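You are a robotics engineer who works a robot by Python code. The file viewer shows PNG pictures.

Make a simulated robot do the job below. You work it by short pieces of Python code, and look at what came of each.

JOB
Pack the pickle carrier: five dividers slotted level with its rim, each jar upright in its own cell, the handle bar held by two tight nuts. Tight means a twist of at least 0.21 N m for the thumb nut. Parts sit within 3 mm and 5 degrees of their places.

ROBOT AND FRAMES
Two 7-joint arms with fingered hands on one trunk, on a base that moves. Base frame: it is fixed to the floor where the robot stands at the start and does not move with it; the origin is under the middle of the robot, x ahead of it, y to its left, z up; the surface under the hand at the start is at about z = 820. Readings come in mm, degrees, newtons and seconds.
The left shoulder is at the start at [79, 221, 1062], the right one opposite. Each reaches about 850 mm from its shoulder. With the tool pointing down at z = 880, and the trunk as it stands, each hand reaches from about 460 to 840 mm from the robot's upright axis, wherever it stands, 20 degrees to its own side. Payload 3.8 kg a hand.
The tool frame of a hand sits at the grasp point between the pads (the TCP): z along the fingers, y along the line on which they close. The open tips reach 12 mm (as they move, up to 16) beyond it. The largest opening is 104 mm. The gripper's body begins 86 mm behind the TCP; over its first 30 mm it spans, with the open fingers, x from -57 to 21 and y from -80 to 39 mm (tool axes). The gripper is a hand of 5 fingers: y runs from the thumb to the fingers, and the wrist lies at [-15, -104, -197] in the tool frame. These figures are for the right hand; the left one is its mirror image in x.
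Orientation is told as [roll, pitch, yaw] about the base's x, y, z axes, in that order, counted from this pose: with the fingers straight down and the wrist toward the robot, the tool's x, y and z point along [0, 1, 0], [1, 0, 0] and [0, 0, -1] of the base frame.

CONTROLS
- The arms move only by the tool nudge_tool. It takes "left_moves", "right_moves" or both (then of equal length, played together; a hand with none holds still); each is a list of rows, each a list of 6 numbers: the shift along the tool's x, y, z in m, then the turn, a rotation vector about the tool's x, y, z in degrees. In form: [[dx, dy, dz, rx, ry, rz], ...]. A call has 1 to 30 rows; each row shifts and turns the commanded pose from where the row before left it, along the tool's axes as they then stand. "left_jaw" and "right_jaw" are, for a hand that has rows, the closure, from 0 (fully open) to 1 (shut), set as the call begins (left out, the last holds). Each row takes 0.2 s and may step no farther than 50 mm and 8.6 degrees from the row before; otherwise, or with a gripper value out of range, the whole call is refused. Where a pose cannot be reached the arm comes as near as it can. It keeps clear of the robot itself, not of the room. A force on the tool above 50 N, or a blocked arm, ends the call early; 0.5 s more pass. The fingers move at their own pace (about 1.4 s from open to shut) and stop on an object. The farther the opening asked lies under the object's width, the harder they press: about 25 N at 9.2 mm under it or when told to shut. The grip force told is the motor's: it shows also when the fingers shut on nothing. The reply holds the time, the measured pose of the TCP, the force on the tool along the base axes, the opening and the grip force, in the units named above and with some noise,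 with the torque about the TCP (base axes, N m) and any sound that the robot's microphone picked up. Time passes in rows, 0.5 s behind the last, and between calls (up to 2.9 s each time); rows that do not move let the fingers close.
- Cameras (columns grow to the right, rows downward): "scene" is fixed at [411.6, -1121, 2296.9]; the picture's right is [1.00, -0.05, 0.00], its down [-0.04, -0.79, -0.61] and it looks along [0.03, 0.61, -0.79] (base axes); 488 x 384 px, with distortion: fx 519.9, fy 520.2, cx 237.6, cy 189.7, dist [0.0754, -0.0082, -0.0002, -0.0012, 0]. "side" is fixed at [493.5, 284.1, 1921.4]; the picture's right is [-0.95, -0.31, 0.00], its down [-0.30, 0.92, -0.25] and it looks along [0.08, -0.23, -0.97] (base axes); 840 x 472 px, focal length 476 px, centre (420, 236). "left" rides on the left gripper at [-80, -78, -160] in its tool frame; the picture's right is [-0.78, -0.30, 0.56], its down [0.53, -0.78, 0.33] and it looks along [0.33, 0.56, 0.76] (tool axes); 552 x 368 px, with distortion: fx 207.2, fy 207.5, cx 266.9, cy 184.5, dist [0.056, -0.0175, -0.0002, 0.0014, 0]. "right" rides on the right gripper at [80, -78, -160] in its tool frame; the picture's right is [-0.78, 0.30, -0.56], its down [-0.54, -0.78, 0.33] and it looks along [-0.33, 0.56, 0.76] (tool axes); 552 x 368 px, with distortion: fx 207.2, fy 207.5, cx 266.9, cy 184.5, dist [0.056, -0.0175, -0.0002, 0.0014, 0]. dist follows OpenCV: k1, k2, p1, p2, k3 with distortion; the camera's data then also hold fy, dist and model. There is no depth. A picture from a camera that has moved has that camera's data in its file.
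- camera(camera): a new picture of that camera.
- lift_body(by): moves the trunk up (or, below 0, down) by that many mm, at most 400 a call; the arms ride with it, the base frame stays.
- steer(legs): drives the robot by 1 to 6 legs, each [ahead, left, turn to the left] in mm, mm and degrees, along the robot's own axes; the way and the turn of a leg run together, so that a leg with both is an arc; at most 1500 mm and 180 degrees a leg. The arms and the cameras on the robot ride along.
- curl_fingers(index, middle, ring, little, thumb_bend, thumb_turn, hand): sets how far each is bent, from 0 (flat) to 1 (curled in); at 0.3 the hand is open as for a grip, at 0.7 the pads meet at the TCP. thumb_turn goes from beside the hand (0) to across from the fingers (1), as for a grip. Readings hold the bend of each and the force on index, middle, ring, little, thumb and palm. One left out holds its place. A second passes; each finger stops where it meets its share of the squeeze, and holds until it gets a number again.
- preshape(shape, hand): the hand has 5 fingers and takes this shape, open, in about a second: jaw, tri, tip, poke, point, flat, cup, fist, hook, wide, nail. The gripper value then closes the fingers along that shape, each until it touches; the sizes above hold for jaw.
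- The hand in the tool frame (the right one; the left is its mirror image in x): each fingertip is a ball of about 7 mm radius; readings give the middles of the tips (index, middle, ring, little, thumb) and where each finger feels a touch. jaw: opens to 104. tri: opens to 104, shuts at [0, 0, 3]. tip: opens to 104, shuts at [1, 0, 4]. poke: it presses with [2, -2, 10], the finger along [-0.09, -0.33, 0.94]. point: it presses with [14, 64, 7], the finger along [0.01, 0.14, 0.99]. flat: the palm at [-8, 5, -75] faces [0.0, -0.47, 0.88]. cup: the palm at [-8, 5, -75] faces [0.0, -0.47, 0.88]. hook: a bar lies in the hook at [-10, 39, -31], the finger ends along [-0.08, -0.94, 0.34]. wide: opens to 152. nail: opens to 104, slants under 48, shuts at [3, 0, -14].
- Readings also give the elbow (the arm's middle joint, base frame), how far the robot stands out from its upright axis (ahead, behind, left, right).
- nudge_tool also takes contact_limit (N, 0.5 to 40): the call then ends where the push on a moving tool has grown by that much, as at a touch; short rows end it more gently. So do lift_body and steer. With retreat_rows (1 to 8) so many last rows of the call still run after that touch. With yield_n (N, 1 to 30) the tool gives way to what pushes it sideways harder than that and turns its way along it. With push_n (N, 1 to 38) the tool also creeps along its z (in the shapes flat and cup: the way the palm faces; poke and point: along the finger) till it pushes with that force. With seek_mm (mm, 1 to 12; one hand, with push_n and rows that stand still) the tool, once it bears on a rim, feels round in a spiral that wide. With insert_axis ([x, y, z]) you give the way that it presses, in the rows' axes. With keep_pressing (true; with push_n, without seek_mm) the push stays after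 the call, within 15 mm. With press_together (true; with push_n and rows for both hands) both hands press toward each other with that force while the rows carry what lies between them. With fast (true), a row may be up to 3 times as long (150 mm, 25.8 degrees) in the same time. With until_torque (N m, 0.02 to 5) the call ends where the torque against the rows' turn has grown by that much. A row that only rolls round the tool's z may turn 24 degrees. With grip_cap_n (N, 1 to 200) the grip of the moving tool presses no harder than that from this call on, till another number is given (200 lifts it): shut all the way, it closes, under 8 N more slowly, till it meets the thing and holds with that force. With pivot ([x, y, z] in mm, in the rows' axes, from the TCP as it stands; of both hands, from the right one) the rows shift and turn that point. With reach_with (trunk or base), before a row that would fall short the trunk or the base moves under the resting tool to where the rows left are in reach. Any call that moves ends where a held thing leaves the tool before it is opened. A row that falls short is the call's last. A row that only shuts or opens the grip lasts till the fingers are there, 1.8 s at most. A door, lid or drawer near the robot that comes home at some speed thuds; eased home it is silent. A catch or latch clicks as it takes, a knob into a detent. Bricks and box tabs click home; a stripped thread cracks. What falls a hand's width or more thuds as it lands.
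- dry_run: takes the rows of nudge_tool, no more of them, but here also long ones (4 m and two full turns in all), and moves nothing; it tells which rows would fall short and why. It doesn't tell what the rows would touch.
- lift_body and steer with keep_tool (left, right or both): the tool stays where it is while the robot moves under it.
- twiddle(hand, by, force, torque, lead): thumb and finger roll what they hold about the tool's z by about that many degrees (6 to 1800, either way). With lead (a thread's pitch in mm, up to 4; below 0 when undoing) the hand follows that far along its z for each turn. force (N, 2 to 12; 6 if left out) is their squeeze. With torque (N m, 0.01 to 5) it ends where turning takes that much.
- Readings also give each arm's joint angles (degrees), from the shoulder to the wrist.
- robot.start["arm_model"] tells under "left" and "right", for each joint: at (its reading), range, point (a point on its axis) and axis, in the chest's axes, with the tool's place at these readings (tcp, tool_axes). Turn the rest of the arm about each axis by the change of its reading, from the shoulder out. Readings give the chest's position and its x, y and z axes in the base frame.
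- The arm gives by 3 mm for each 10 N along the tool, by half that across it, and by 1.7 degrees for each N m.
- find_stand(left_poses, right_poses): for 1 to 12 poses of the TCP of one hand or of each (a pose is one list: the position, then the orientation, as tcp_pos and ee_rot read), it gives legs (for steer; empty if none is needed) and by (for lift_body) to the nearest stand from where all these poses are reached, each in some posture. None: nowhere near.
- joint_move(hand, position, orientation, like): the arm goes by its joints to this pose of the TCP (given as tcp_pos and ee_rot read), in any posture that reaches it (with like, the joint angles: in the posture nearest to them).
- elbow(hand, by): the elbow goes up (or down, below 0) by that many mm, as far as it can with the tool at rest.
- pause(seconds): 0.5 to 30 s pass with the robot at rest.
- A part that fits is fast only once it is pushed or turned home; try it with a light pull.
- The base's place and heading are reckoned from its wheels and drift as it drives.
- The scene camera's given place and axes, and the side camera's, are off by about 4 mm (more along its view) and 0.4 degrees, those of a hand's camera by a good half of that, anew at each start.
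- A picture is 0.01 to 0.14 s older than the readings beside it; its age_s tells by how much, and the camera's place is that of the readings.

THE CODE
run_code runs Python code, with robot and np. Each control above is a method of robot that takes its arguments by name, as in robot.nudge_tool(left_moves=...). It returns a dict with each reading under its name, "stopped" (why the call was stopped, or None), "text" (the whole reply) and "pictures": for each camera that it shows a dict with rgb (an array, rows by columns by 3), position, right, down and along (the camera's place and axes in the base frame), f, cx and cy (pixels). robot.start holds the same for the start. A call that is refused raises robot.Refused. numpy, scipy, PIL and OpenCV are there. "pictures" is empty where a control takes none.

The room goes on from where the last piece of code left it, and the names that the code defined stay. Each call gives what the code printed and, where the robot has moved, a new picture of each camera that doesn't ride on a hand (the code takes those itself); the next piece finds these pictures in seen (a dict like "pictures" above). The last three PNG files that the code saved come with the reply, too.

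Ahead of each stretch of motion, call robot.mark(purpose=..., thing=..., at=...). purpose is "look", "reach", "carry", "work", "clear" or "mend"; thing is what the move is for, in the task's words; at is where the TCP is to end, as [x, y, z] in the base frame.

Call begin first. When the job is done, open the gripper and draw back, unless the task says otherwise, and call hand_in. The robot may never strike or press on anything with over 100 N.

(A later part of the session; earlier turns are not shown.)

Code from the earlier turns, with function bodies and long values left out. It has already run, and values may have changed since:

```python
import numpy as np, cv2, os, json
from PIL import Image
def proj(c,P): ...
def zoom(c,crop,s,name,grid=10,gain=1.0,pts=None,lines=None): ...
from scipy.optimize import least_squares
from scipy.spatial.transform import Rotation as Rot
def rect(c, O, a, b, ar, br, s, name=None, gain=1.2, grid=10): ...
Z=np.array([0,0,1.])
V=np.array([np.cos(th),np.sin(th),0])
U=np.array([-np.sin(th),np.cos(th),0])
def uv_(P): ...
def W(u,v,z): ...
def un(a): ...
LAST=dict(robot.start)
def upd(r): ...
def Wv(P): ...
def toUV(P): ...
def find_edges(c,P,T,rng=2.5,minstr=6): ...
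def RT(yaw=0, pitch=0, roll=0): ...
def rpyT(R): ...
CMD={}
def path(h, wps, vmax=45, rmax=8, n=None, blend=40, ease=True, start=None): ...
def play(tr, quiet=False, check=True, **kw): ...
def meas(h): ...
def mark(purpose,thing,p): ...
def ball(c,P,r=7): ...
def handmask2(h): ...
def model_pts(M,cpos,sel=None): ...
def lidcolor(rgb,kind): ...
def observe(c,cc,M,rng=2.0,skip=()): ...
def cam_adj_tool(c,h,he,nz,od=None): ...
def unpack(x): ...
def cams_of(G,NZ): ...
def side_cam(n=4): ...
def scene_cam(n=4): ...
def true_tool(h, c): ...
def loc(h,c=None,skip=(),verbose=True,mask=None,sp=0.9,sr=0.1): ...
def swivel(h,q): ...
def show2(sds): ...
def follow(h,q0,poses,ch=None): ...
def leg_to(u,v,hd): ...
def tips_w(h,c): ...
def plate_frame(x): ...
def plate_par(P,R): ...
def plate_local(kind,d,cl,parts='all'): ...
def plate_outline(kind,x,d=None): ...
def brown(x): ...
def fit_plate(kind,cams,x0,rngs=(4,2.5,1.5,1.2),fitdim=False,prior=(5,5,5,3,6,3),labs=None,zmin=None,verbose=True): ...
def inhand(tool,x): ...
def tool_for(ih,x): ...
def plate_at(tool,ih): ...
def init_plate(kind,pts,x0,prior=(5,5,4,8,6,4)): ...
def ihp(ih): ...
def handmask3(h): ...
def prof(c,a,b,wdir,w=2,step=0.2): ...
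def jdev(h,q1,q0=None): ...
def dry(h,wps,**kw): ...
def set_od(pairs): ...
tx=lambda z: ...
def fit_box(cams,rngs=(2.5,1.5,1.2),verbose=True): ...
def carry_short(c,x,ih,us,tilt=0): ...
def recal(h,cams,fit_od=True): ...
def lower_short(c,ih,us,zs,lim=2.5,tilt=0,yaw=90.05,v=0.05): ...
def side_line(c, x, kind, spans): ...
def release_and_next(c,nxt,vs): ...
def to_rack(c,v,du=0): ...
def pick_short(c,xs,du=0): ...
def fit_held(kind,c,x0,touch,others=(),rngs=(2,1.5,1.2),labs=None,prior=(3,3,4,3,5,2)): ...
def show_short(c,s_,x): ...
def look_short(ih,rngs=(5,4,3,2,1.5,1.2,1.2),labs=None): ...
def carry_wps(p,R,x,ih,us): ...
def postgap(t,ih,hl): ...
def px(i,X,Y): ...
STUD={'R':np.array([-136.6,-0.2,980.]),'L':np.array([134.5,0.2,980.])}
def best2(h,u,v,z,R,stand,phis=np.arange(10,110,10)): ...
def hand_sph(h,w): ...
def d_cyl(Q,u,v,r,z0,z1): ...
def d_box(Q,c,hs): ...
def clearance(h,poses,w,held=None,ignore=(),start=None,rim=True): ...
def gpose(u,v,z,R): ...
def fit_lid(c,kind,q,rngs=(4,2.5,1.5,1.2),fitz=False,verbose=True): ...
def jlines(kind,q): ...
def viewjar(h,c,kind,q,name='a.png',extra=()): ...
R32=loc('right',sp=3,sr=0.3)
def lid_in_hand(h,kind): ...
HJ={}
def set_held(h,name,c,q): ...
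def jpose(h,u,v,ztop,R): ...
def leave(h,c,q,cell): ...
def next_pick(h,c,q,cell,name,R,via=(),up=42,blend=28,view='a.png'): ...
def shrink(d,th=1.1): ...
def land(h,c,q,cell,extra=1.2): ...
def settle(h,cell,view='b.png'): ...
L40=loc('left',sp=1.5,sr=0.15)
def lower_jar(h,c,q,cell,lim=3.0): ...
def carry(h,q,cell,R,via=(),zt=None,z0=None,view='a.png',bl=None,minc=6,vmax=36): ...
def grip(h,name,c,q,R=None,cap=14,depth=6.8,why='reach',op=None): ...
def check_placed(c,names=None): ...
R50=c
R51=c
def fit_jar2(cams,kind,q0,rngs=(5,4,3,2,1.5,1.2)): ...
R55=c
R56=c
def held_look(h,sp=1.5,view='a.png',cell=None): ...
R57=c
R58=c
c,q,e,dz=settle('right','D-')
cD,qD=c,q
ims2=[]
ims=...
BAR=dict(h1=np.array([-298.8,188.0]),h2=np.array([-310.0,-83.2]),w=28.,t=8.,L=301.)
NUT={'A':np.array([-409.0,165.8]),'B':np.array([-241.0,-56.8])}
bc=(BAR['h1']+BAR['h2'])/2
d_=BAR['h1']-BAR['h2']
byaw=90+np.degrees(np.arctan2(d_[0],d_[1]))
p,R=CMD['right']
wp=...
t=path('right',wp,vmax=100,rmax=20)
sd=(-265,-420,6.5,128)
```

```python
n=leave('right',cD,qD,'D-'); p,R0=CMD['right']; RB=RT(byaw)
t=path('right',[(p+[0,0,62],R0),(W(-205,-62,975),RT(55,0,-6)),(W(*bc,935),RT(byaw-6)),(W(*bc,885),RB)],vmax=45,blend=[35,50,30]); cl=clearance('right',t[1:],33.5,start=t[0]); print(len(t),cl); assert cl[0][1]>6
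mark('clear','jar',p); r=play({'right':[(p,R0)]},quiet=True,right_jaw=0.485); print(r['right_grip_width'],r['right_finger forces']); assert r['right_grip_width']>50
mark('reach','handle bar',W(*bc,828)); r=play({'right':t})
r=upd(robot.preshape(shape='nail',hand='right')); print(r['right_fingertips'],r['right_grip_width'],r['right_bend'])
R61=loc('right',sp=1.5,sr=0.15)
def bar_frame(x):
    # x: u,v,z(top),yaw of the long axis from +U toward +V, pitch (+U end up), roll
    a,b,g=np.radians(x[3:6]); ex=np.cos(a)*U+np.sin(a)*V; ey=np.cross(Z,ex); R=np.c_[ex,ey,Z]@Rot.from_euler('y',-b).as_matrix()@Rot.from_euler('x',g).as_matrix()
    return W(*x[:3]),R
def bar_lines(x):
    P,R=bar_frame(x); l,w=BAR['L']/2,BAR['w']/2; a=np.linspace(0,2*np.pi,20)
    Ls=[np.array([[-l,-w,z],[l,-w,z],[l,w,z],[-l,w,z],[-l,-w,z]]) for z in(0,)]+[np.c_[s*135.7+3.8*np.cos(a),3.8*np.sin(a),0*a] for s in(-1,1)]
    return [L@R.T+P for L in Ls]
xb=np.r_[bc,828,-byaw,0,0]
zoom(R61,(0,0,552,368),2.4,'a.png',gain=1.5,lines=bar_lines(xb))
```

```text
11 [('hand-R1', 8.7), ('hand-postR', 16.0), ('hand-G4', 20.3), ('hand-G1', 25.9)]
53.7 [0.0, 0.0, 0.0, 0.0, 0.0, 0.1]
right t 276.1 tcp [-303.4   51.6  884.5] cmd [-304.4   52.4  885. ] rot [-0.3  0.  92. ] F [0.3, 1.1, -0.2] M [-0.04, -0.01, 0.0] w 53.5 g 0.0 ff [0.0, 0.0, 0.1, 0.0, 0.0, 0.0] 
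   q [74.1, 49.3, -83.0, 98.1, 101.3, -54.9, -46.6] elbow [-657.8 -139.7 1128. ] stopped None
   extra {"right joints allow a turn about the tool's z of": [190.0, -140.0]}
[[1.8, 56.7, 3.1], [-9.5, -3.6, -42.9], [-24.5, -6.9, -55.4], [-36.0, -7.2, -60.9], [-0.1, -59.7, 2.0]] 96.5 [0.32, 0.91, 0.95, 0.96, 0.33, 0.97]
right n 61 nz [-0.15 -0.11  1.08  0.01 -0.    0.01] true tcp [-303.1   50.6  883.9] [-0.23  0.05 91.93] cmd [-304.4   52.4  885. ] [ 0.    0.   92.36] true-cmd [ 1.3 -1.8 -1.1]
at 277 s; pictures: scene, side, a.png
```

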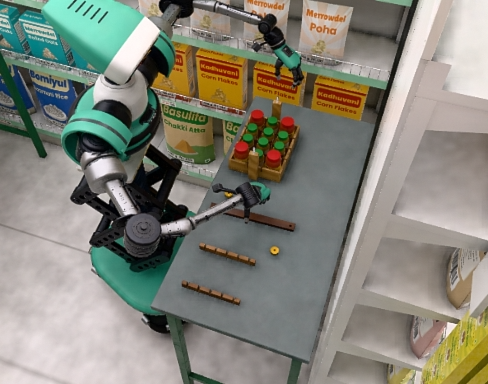

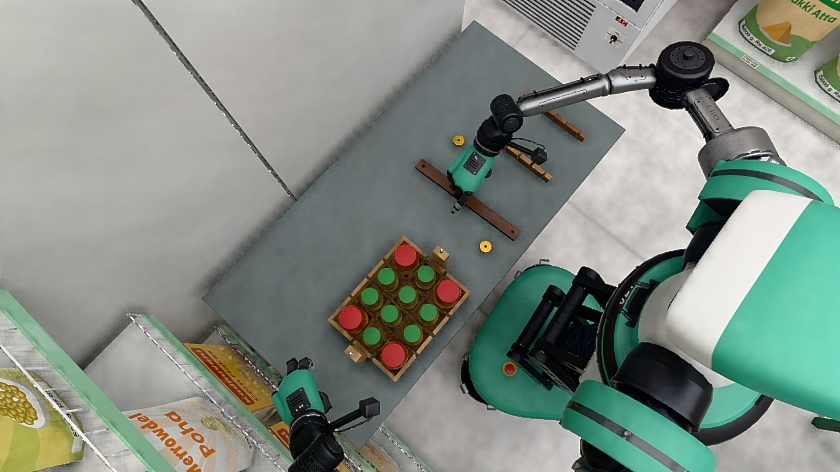

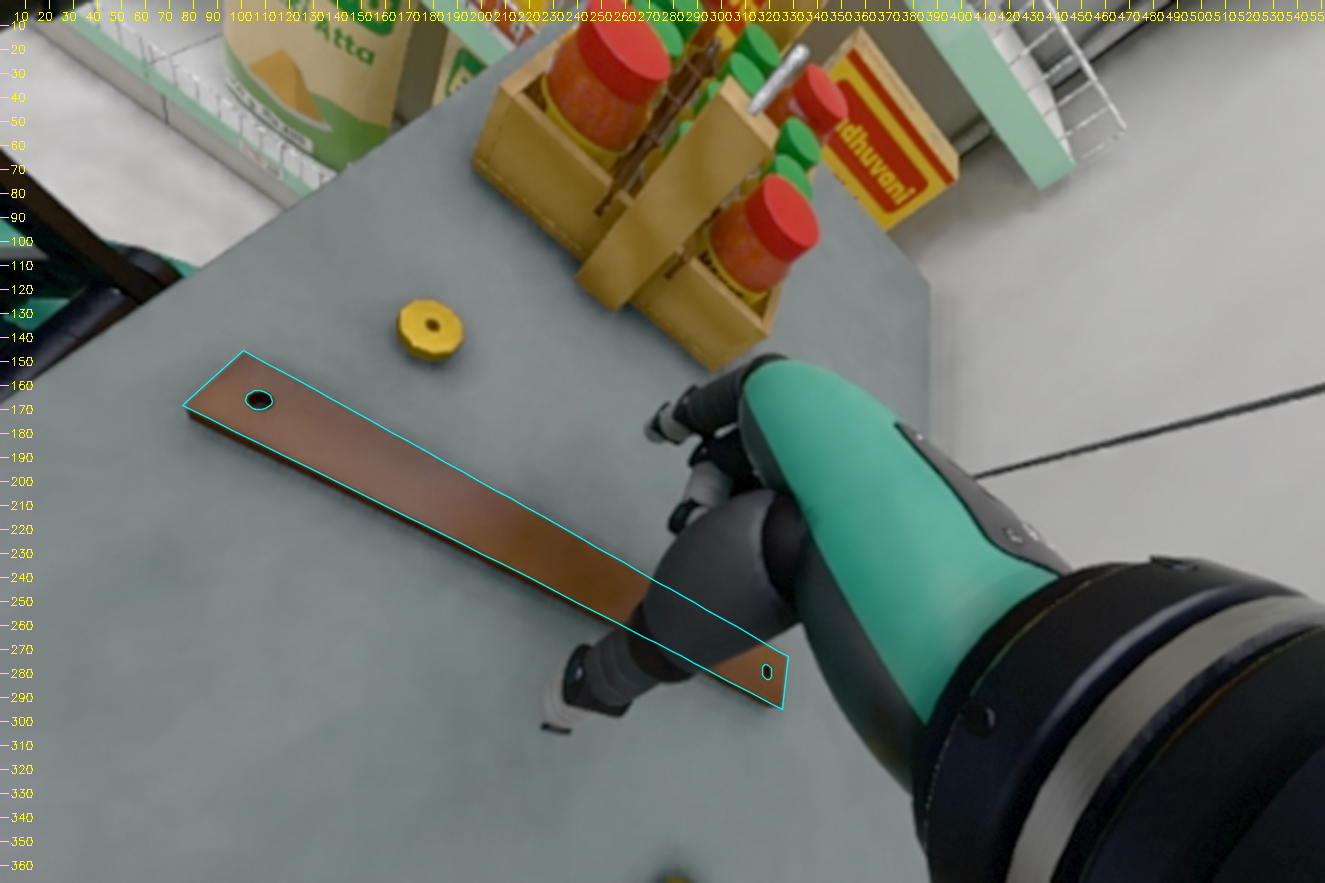

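```python
def fit_bar(cams,x0,prior=(3,3,3,3,3,3),rngs=(4,3,2,1.5,1.2),verbose=True,minstr=8):
    l,w=BAR['L']/2,BAR['w']/2; a=np.linspace(0,2*np.pi,16,endpoint=False); x=np.array(x0,float)
    s=np.linspace(-l+4,l-4,50); e_=np.linspace(-w+3,w-3,6)
    LP=[np.c_[s,0*s+k*w,0*s] for k in(-1,1)]+[np.c_[0*e_+k*l,e_,0*e_] for k in(-1,1)]+[np.c_[k*135.7+3.8*np.cos(a),3.8*np.sin(a),0*a] for k in(-1,1)]
    LT=[np.tile([1.,0,0],(50,1))]*2+[np.tile([0,1.,0],(6,1))]*2+[np.c_[-np.sin(a),np.cos(a),0*a]]*2
    lab=np.concatenate([np.full(len(p),i) for i,p in enumerate(LP)]); LP=np.vstack(LP); LT=np.vstack(LT)
    for rng in rngs:
        obs=[]; P,R=bar_frame(x)
        for c in cams:
            e,n,ok,s_=find_edges(c,LP@R.T+P,LT@R.T,rng,minstr); obs.append((c,e,n,ok))
        def fr(y):
            P,R=bar_frame(y); r=np.concatenate([np.einsum('ij,ij->i',proj(c,LP[ok]@R.T+P)-e[ok],n[ok])/0.3 for c,e,n,ok in obs if ok.sum()])
            return np.r_[np.sign(r)*np.sqrt(np.log1p(r*r))*.6,(y-x0)/np.array(prior)]
        so=least_squares(fr,x); x=so.x
    if verbose:
        sd=np.sqrt(np.diag(np.linalg.inv(so.jac.T@so.jac))); print('bar',np.round(x,2),'sd',np.round(sd,2),[np.bincount(lab[o[3]],minlength=6).tolist() for o in obs])
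    return x
xb=fit_bar([R61],xb,prior=(2,2,0.5,1,0.05,0.05))
PM=np.array([1.8,-1.0,0])
CMD['right']=list(R61['tool']); RB=RT(-xb[3]); tg=W(xb[0],xb[1],838)-RB@PM; p0=CMD['right'][0]
tr=[(p0+(tg-p0)*[a,a,b],RB) for a,b in((.5,.12),(1,.36),(1,.62),(1,.84),(1,.96),(1,1))]
mark('reach','handle bar',tg-[0,0,8]); r=play({'right':tr},right_jaw=0.625); print(r['right_fingertips'])
R62=loc('right',sp=1.5,sr=0.15); xb2=fit_bar([R62],xb,prior=(2,2,0.5,1,0.05,0.05))
tp=tips_w('right',R62)[[0,4]]; P,R=bar_frame(xb2); print('tips in bar frame',np.round((tp-P)@R,1))
zoom(R62,(190,160,330,280),8,'a.png',gain=1.6,lines=bar_lines(xb2)+[ball(R62,t) for t in tp])
```

```text
bar [-304.15   52.67  827.69  -92.4     0.01   -0.  ] sd [0.14 0.13 0.26 0.07 0.05 0.05] [[26, 31, 5, 6, 4, 16]]
right t 278.8 tcp [-305.2   54.9  839.4] cmd [-303.1   54.4  838. ] rot [ 0.3  0.4 92.4] F [-0.7, -0.1, 0.1] M [-0.01, 0.01, 0.0] w 39.5 g 0.1 ff [0.0, 0.0, 0.1, 0.0, 0.0, 0.0] 
   q [71.2, 46.7, -85.4, 92.7, 101.7, -51.7, -51.5] elbow [-646.3 -137.2 1113.6] stopped None
   extra {"right joints allow a turn about the tool's z of": [190.0, -140.0]}
[[2.4, 26.3, -14.0], [-7.9, -4.6, -45.9], [-25.2, -7.0, -55.6], [-36.0, -7.2, -60.9], [1.7, -27.1, -15.2]]
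right n 44 nz [ 0.43 -0.36  0.07 -0.06 -0.08  0.03] true tcp [-304.9   54.4  838. ] [ 0.35  0.25 92.3 ] cmd [-303.1   54.4  838. ] [ 0.   0.  92.4] true-cmd [-1.9 -0.1  0. ]
bar [-305.13   51.89  827.84  -92.22    0.02   -0.  ] sd [0.19 0.19 0.41 0.06 0.05 0.05] [[23, 30, 0, 6, 0, 16]]
tips in bar frame [[ -0.1 -26.4  24.1]
 [ -0.9  26.9  25.5]]
at 279 s; pictures: scene, side, a.png
```

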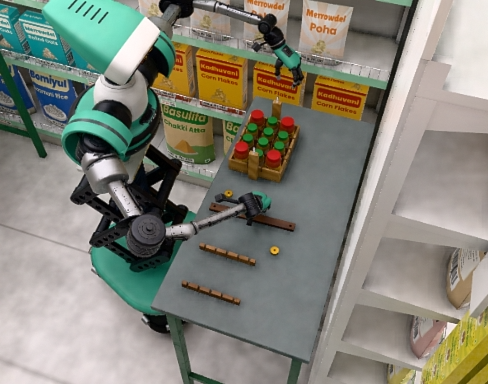

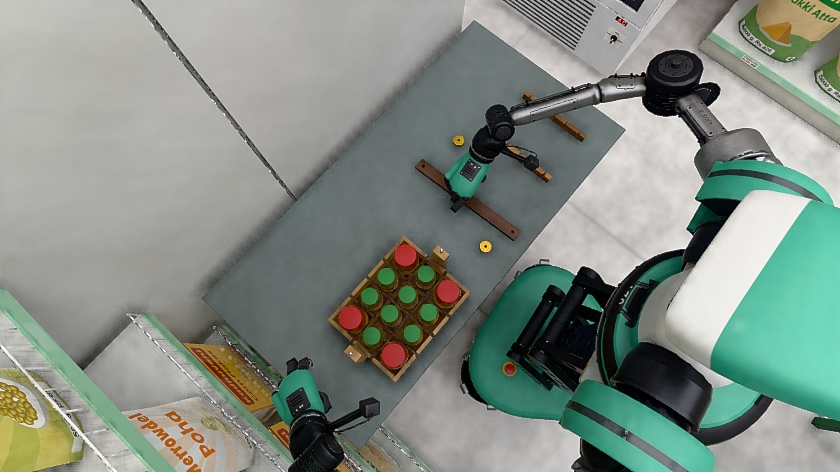

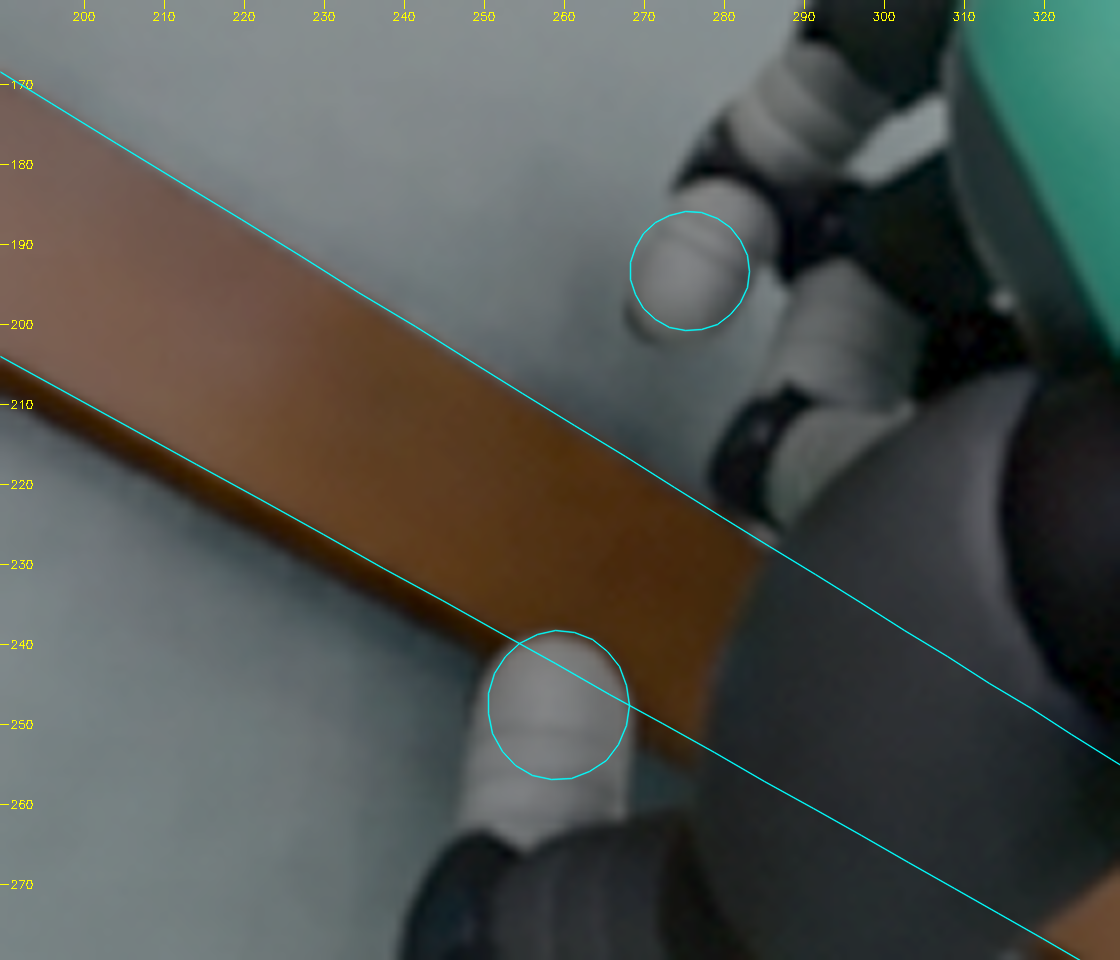

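```python
p0,R=CMD['right']
mark('reach','handle bar',p0-[0,0,25])
r=play({'right':[(p0-[0,0,z],R) for z in(7,15,19,20.5)]})
r=play({'right':[CMD['right']]*4},push_n=3); print(r['right_fingertips'],r.get('right_mean force'))
R63=loc('right',sp=1.5,sr=0.15); xb3=fit_bar([R63],xb2,prior=(2,2,0.5,1,0.05,0.05))
tp=tips_w('right',R63)[[0,4]]; P,R=bar_frame(xb3); print('tips in bar frame',np.round((tp-P)@R,1))
zoom(R63,(190,160,330,280),8,'a.png',gain=1.6,lines=bar_lines(xb3)+[ball(R63,t) for t in tp])
```

```text
right t 280.1 tcp [-305.5   56.   818.8] cmd [-303.1   54.4  817.5] rot [ 0.3  0.4 92.4] F [-0.9, 0.2, 0.0] M [0.01, 0.0, 0.04] w 40.3 g 0.1 ff [0.0, 0.1, 0.1, 0.1, 0.1, 0.0] 
   q [69.2, 45.6, -85.5, 90.6, 101.4, -50.5, -53.3] elbow [-644.2 -136.5 1105.7] stopped None
   extra {"right joints allow a turn about the tool's z of": [200.0, -130.0]}
right t 281.3 tcp [-304.3   54.8  814.1] cmd [-305.6   55.3  813.7] rot [ 0.2  0.4 92.4] F [0.5, 0.1, 0.1] M [0.01, 0.0, 0.01] w 40.3 g 0.1 ff [0.0, 0.0, 0.0, 0.0, 0.1, 0.0] 
   q [68.7, 45.4, -85.6, 90.2, 101.1, -50.1, -53.7] elbow [-643.5 -137.  1100.8] stopped None
   extra {'left_mean force': [0.14, -0.09, 0.14], 'right_mean force': [-0.21, 0.05, -0.04], "right joints allow a turn about the tool's z of": [200.0, -130.0]}
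[[2.1, 26.9, -14.0], [-9.1, -3.2, -46.7], [-25.1, -7.2, -54.6], [-36.2, -7.9, -60.3], [2.2, -27.6, -14.9]] [-0.21, 0.05, -0.04]
right n 38 nz [-0.33  0.52 -0.14 -0.01  0.03  0.01] true tcp [-304.3   55.   813.5] [ 0.31  0.31 92.47] cmd [-305.6   55.3  813.7] [ 0.29  0.28 92.49] true-cmd [ 1.3 -0.3 -0.2]
bar [-304.87   52.7   827.89  -92.39    0.02   -0.  ] sd [0.23 0.2  0.38 0.08 0.05 0.05] [[21, 23, 0, 6, 0, 16]]
tips in bar frame [[ -0.3 -27.4  -0.5]
 [ -0.3  27.1   0.7]]
at 281 s; pictures: scene, side, a.png
```

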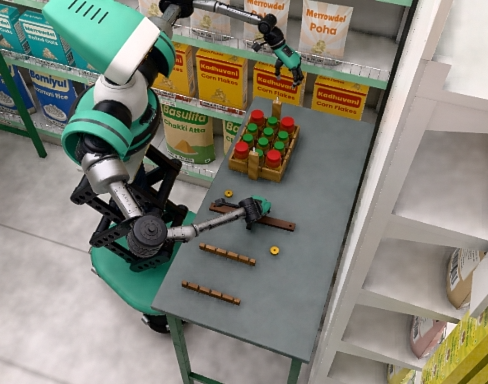

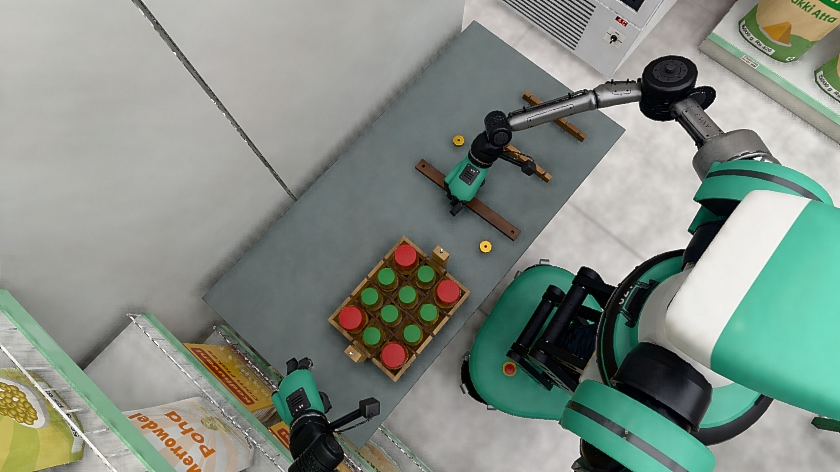

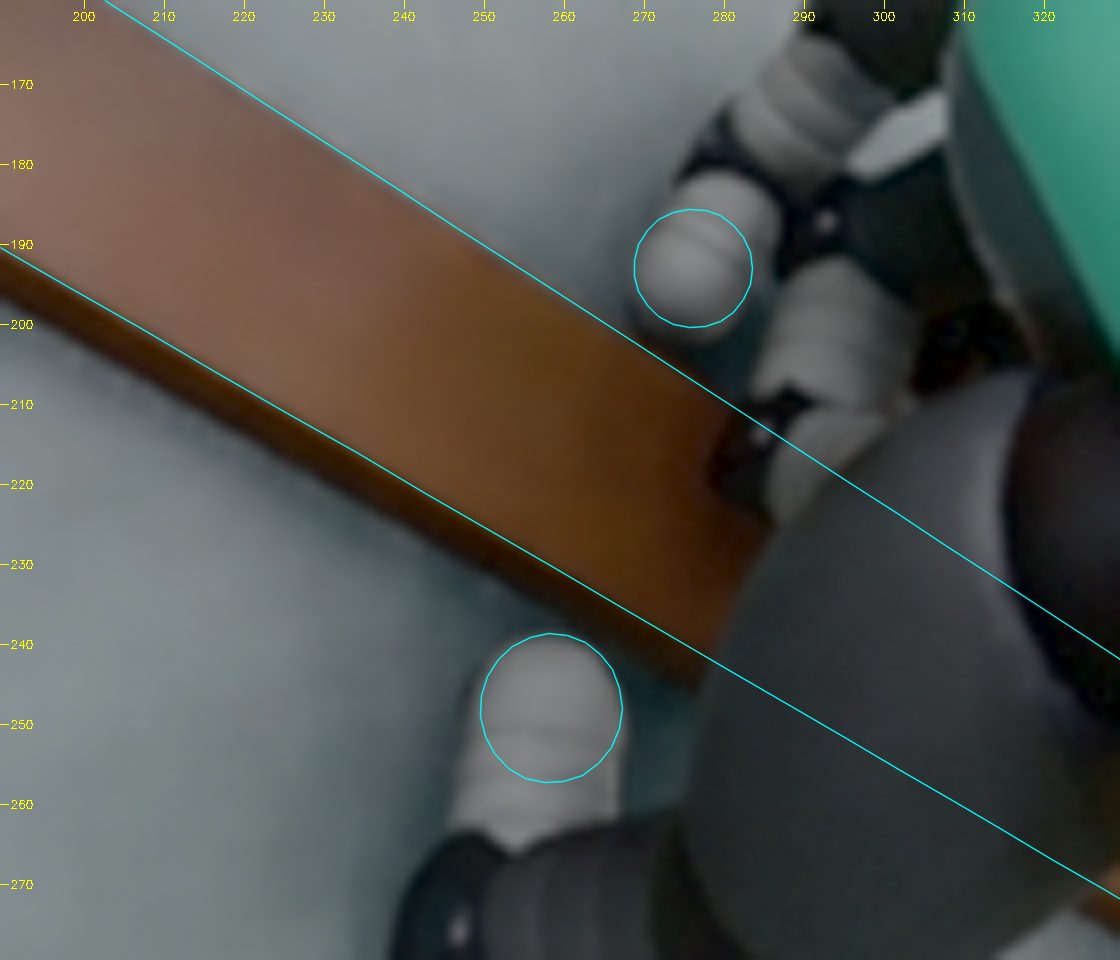

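```python
r=play({'right':[CMD['right']]*5},push_n=3); print(r['right_fingertips'],r.get('right_mean force'))
```

```text
right t 282.6 tcp [-304.2   54.1  814. ] cmd [-304.5   54.7  812.8] rot [ 0.1  0.  92.5] F [-0.2, 0.5, 4.6] M [0.15, -0.03, 0.01] w 40.0 g 0.0 ff [4.1, 0.1, 0.0, 0.1, 0.4, 0.0] 
   q [68.4, 45.2, -85.4, 89.8, 101.5, -50.1, -54.2] elbow [-644.4 -137.7 1101.3] stopped None
   extra {'left_mean force': [-0.02, -0.04, -0.26], 'right_mean force': [-0.28, 0.33, 2.59], 'right_touch': [[5.0, 22.9, -7.0], None, None, None, [-1.9, -22.0, -7.1]], "right joints allow a turn about the tool's z of": [200.0, -130.0]}
[[0.6, 26.3, -14.2], [-9.1, -3.2, -46.7], [-25.1, -7.2, -54.6], [-36.2, -7.9, -60.3], [2.2, -27.6, -14.9]] [-0.28, 0.33, 2.59]
at 283 s; pictures: scene, side
```

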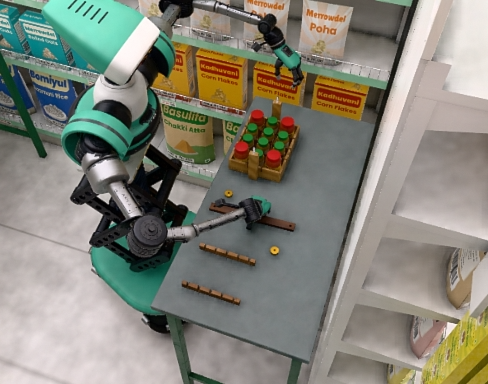

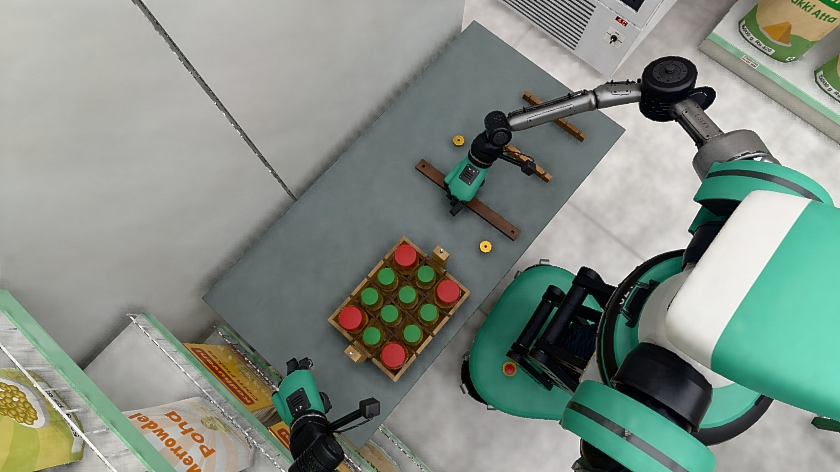

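```python
r=play({'right':[CMD['right']]*3},push_n=3,grip_cap_n=5,right_jaw=1.0); print(r['right_fingertips'],r.get('right_mean force'))
R64=loc('right',sp=1.5,sr=0.15); xb4=fit_bar([R64],xb3,prior=(2,2,1.5,1,0.3,1))
tp=tips_w('right',R64)[[0,4]]; P,R=bar_frame(xb4); print('tips in bar frame',np.round((tp-P)@R,1))
zoom(R64,(190,160,330,280),8,'a.png',gain=1.6,lines=bar_lines(xb4)+[ball(R64,t) for t in tp])
```

```text
right t 283.7 tcp [-304.9   55.2  812.1] cmd [-304.8   55.5  812.2] rot [ 0.3  0.3 92.4] F [0.7, -0.2, 1.9] M [0.06, -0.04, -0.03] w 25.2 g 5.0 ff [4.6, 0.1, 0.0, 0.1, 2.9, 0.0] 
   q [68.5, 45.2, -85.5, 89.8, 101.3, -50.1, -54.0] elbow [-642.5 -135.5 1101.8] stopped None
   extra {'left_mean force': [-0.17, 0.07, 0.11], 'right_mean force': [0.29, 0.47, 2.28], 'right_touch': [[3.6, 14.1, -11.4], None, None, None, [2.7, -14.6, -15.4]], "right joints allow a turn about the tool's z of": [200.0, -130.0]}
[[2.5, 18.8, -13.6], [-8.8, -4.2, -48.8], [-25.3, -6.8, -56.1], [-36.4, -7.8, -63.8], [1.8, -21.8, -15.2]] [0.29, 0.47, 2.28]
right n 38 nz [-0.11 -0.04 -0.28 -0.    0.    0.  ] true tcp [-303.9   55.7  811.9] [ 0.32  0.2  92.38] cmd [-304.8   55.5  812.2] [ 0.32  0.2  92.4 ] true-cmd [ 0.9  0.2 -0.3]
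bar [-305.2    52.87  827.83  -92.38    0.04    0.18] sd [0.44 0.38 0.87 0.14 0.25 0.59] [[21, 24, 0, 6, 0, 16]]
tips in bar frame [[ -0.4 -20.   -2.3]
 [ -1.1  20.6  -0.7]]
at 284 s; pictures: scene, side, a.png
```

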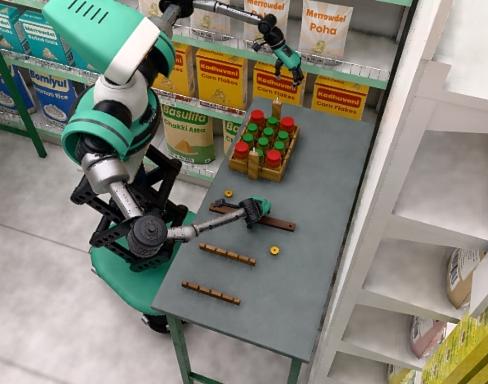

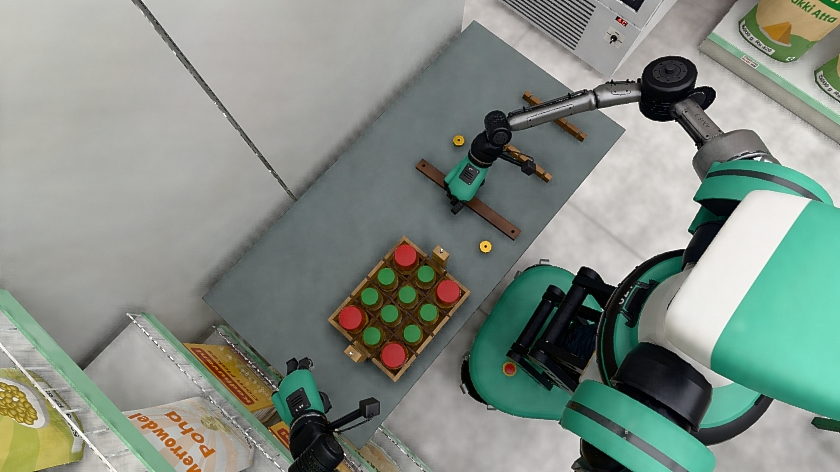

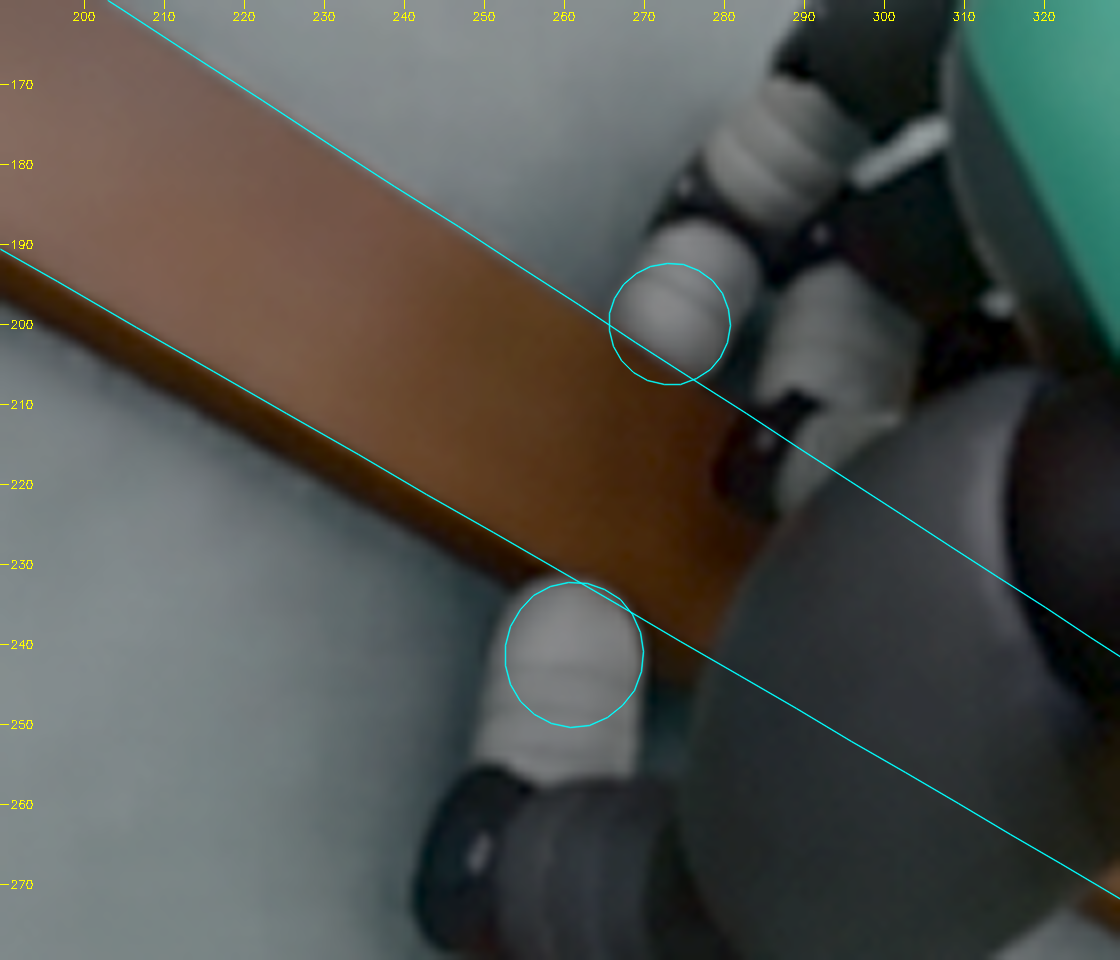

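```python
def bar_par(P,R):
    q=toUV(P)[0]; ex=R[:,0]; a=np.degrees(np.arctan2(ex@V,ex@U)); b=np.degrees(np.arcsin(ex[2])); _,R0=bar_frame([0,0,0,a,b,0]); M=R0.T@R
    return np.r_[q,a,b,np.degrees(np.arctan2(M[2,1],M[1,1]))]
def bar_ih(tool,x): P,R=bar_frame(x); return tool[1].T@(P-tool[0]),tool[1].T@R
def bar_at(tool,ih): return bar_par(tool[0]+tool[1]@ih[0],tool[1]@ih[1])
def bar_tool(ih,x): P,R=bar_frame(x); Rt=R@ih[1].T; return P-Rt@ih[0],Rt
BI=bar_ih(R64['tool'],np.r_[xb4[:2],827.9,xb4[3],0,0]); print(np.round(BI[0],1))
CMD['right']=list(R64['tool']); p0,R=CMD['right']
mark('carry','handle bar',bar_tool(BI,[-1.05,0,960,0,0,0])[0])
r=play({'right':[(p0+[0,0,z],R) for z in(6,14,22,28)]}); print(r['right_fingertips'])
R65=loc('right',sp=1.5,sr=0.15); xp=bar_at(R65['tool'],BI); print(np.round(xp,2)); xb5=fit_bar([R65],xp,prior=(1.5,1.5,1.5,1,3,3),rngs=(6,5,4,3,2,1.5,1.2))
zoom(R65,(20,60,380,320),3.6,'a.png',gain=1.6,lines=bar_lines(xb5))
```

```text
[  2.9  -1.2 -16. ]
right t 285.1 tcp [-305.5   57.2  840. ] cmd [-303.9   55.7  839.9] rot [ 0.2  0.4 92.4] F [-0.1, -0.2, -0.5] M [-0.03, -0.01, 0.01] w 23.8 g 5.1 ff [4.6, 0.0, 0.0, 0.1, 4.6, 0.0] 
   q [70.5, 46.6, -84.2, 92.6, 101.1, -52.4, -51.4] elbow [-647.7 -137.4 1110. ] stopped None
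   extra {'right_touch': [[1.8, 14.8, -13.4], None, None, None, [1.7, -14.1, -12.7]], "right joints allow a turn about the tool's z of": [190.0, -140.0]}
[[2.5, 18.8, -13.6], [-8.7, -3.1, -56.8], [-25.1, -6.4, -63.5], [-35.7, -6.0, -69.2], [1.4, -19.7, -14.0]]
right n 44 nz [ 0.14 -0.31 -0.32 -0.03 -0.04 -0.01] true tcp [-303.8   56.6  839.1] [ 0.28  0.27 92.38] cmd [-303.9   55.7  839.9] [ 0.32  0.2  92.38] true-cmd [ 0.1  0.9 -0.8]
[-305.09   53.78  855.12  -92.39   -0.04    0.07]
bar [-304.5    53.61  854.8   -91.54   -0.9     1.4 ] sd [0.56 0.47 1.12 0.23 0.43 0.71] [[21, 23, 0, 6, 0, 16]]
at 285 s; pictures: scene, side, a.png
```

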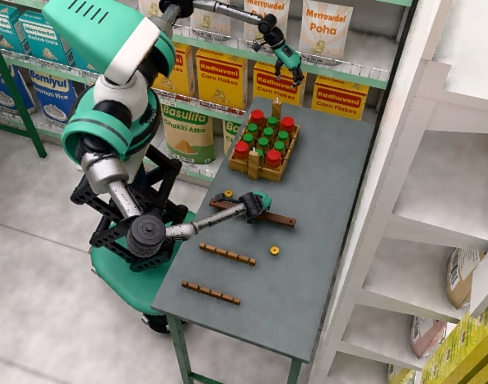

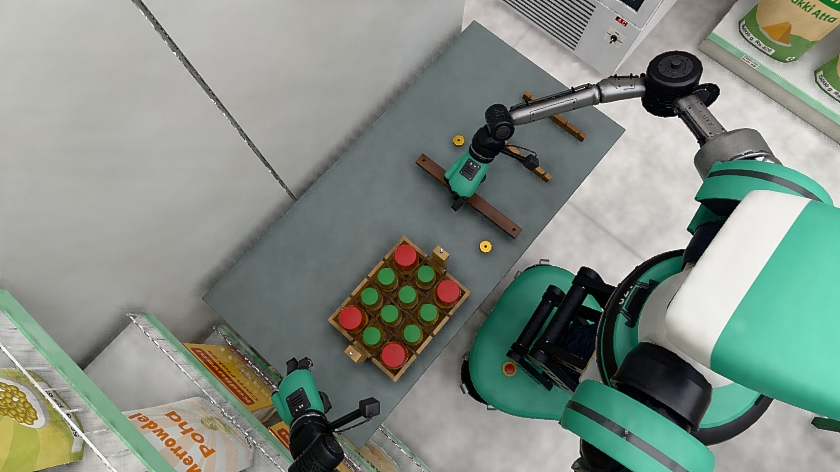

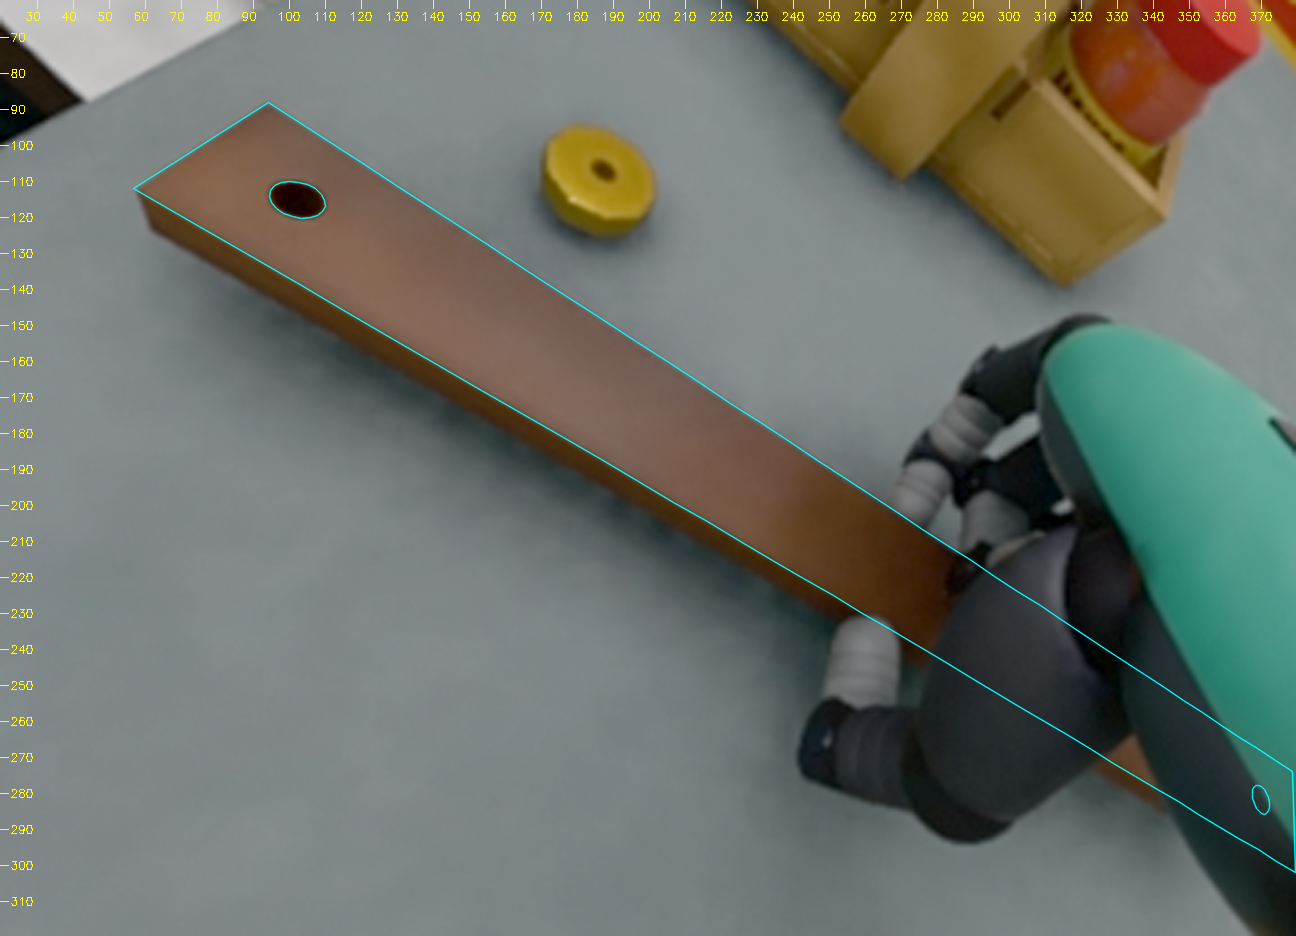

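```python
S65=side_cam(8); C65=scene_cam(8)
xb5=fit_bar([R65,S65],xb5,prior=(1.5,1.5,1,1,3,3),rngs=(2,1.5,1.2))
BI=bar_ih(R65['tool'],xb5); CMD['right']=list(R65['tool'])
bt=lambda u,v,z,a: bar_tool(BI,[u,v,z,a,0,0])
wp=[bt(-300,52,915,-86),bt(-262,42,1018,-60),bt(-40,4,1020,-4),bt(-1.05,0,1012,0),bt(-1.05,0,998,0)]
t=path('right',wp,vmax=36,rmax=6.5,blend=[40,55,25,10])
def bar_clear(t):
    out={}; l,w=BAR['L']/2,14; G_=np.array([[x,y,-8] for x in np.linspace(-l,l,61) for y in(-w,0,w)])
    for T in t:
        P,R=bar_frame(bar_at(T,BI)); Q=toUV(G_@R.T+P)
        for k,s in STUD.items(): out[k]=min(out.get(k,1e9),np.minimum(d_box(Q,np.array([s[0],s[1],886]),np.array([9,16,66])),d_cyl(Q,s[0],s[1],3,900,s[2])).min())
        out['jars']=min(out.get('jars',1e9),d_box(Q,np.array([-1,0,868]),np.array([126,100,48.5])).min())
    return {k:round(v,1) for k,v in out.items()}
print(len(t),bar_clear(t),bar_clear(t[:-3]),clearance('right',t,21),np.round(rpyT(t[-1][1]),2))
mark('carry','handle bar',bt(-1.05,0,960,0)[0]); r=play({'right':t}); assert not r['stopped']
R66=loc('right',sp=1.5,sr=0.15); L66=loc('left',sp=1.5,sr=0.15); S66=side_cam(8); xp=bar_at(R66['tool'],BI); print(np.round(xp,2))
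xb6=fit_bar([R66],xp,prior=(1.5,1.5,1.5,1,3,3),rngs=(6,5,4,3,2,1.5,1.2)); xb6=fit_bar([R66,L66,S66],xb6,prior=(1.5,1.5,1.5,1,3,3),rngs=(3,2,1.5,1.2))
def stud_lines():
    a=np.linspace(0,2*np.pi,20); return [Wv(np.c_[s[0]+r*np.cos(a),s[1]+r*np.sin(a),z+0*a]) for s in STUD.values() for r,z in((2.2,s[2]),(3,952))]
zoom(R66,(20,60,380,320),3.6,'a.png',gain=1.6,lines=bar_lines(xb6)+stud_lines())
zoom(L66,(280,0,552,230),4.5,'b.png',gain=1.6,lines=bar_lines(xb6)+stud_lines())
zoom(S66,(320,215,480,385),7,'c.png',gain=1.6,lines=bar_lines(xb6))
```

```text
bar [-304.44   53.63  854.66  -91.59   -0.8     1.35] sd [0.1  0.14 0.23 0.06 0.13 0.45] [[21, 23, 0, 6, 0, 16], [43, 37, 6, 6, 16, 16]]
18 {'R': np.float64(10.0), 'L': np.float64(10.0), 'jars': np.float64(73.5)} {'R': np.float64(30.8), 'L': np.float64(45.4), 'jars': np.float64(89.1)} [('hand-postR', 13.3), ('hand-G3', 66.8), ('hand-G7', 68.0), ('hand-G2', 70.1)] [ 1.07 -1.09  0.8 ]
right t 289.1 tcp [ -5.8  -2.4 983.8] cmd [ -3.8   0.9 982.4] rot [ 1.2 -1.4  1.1] F [-0.6, -0.3, -0.9] M [0.01, 0.01, -0.02] w 23.7 g 5.2 ff [4.5, 0.1, 0.0, 0.1, 4.6, 0.1] 
   q [90.3, -12.7, -89.4, 78.9, 46.9, -93.8, 95.7] elbow [-356.9  -94.8 1178. ] stopped None
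   extra {'right_touch': [[1.6, 14.3, -12.9], None, None, None, [2.5, -13.7, -13.1]], "right joints allow a turn about the tool's z of": [20.0, -140.0]}
right n 64 nz [-0.56 -0.04  0.34 -0.01  0.03 -0.01] true tcp [ -3.8  -2.1 984.8] [ 1.27 -1.37  1.12] cmd [ -3.8   0.9 982.4] [ 1.07 -1.09  0.8 ] true-cmd [-0.  -3.   2.4]
left n 46 nz [-0.68 -0.22  2.2  -0.05 -0.02 -0.05] true tcp [217.8   9.1 991.7] [  0.09  -0.34 -14.71] cmd [217.2   8.5 988.9] [  0.01  -0.32 -14.72] true-cmd [0.6 0.6 2.8]
[  -1.15   -3.13 1000.38   -0.32    0.2    -0.28]
bar [  -1.15   -2.98 1000.07   -0.41   -0.09    0.11] sd [0.47 0.61 1.12 0.25 0.46 0.7 ] [[20, 21, 0, 6, 0, 16]]
bar [ -0.52  -2.45 999.05  -0.35  -0.16  -0.55] sd [0.15 0.15 0.42 0.08 0.21 0.49] [[21, 21, 0, 6, 0, 16], [0, 0, 0, 5, 0, 4], [40, 37, 6, 6, 11, 16]]
at 289 s; pictures: scene, side, a.png, b.png, c.png
```

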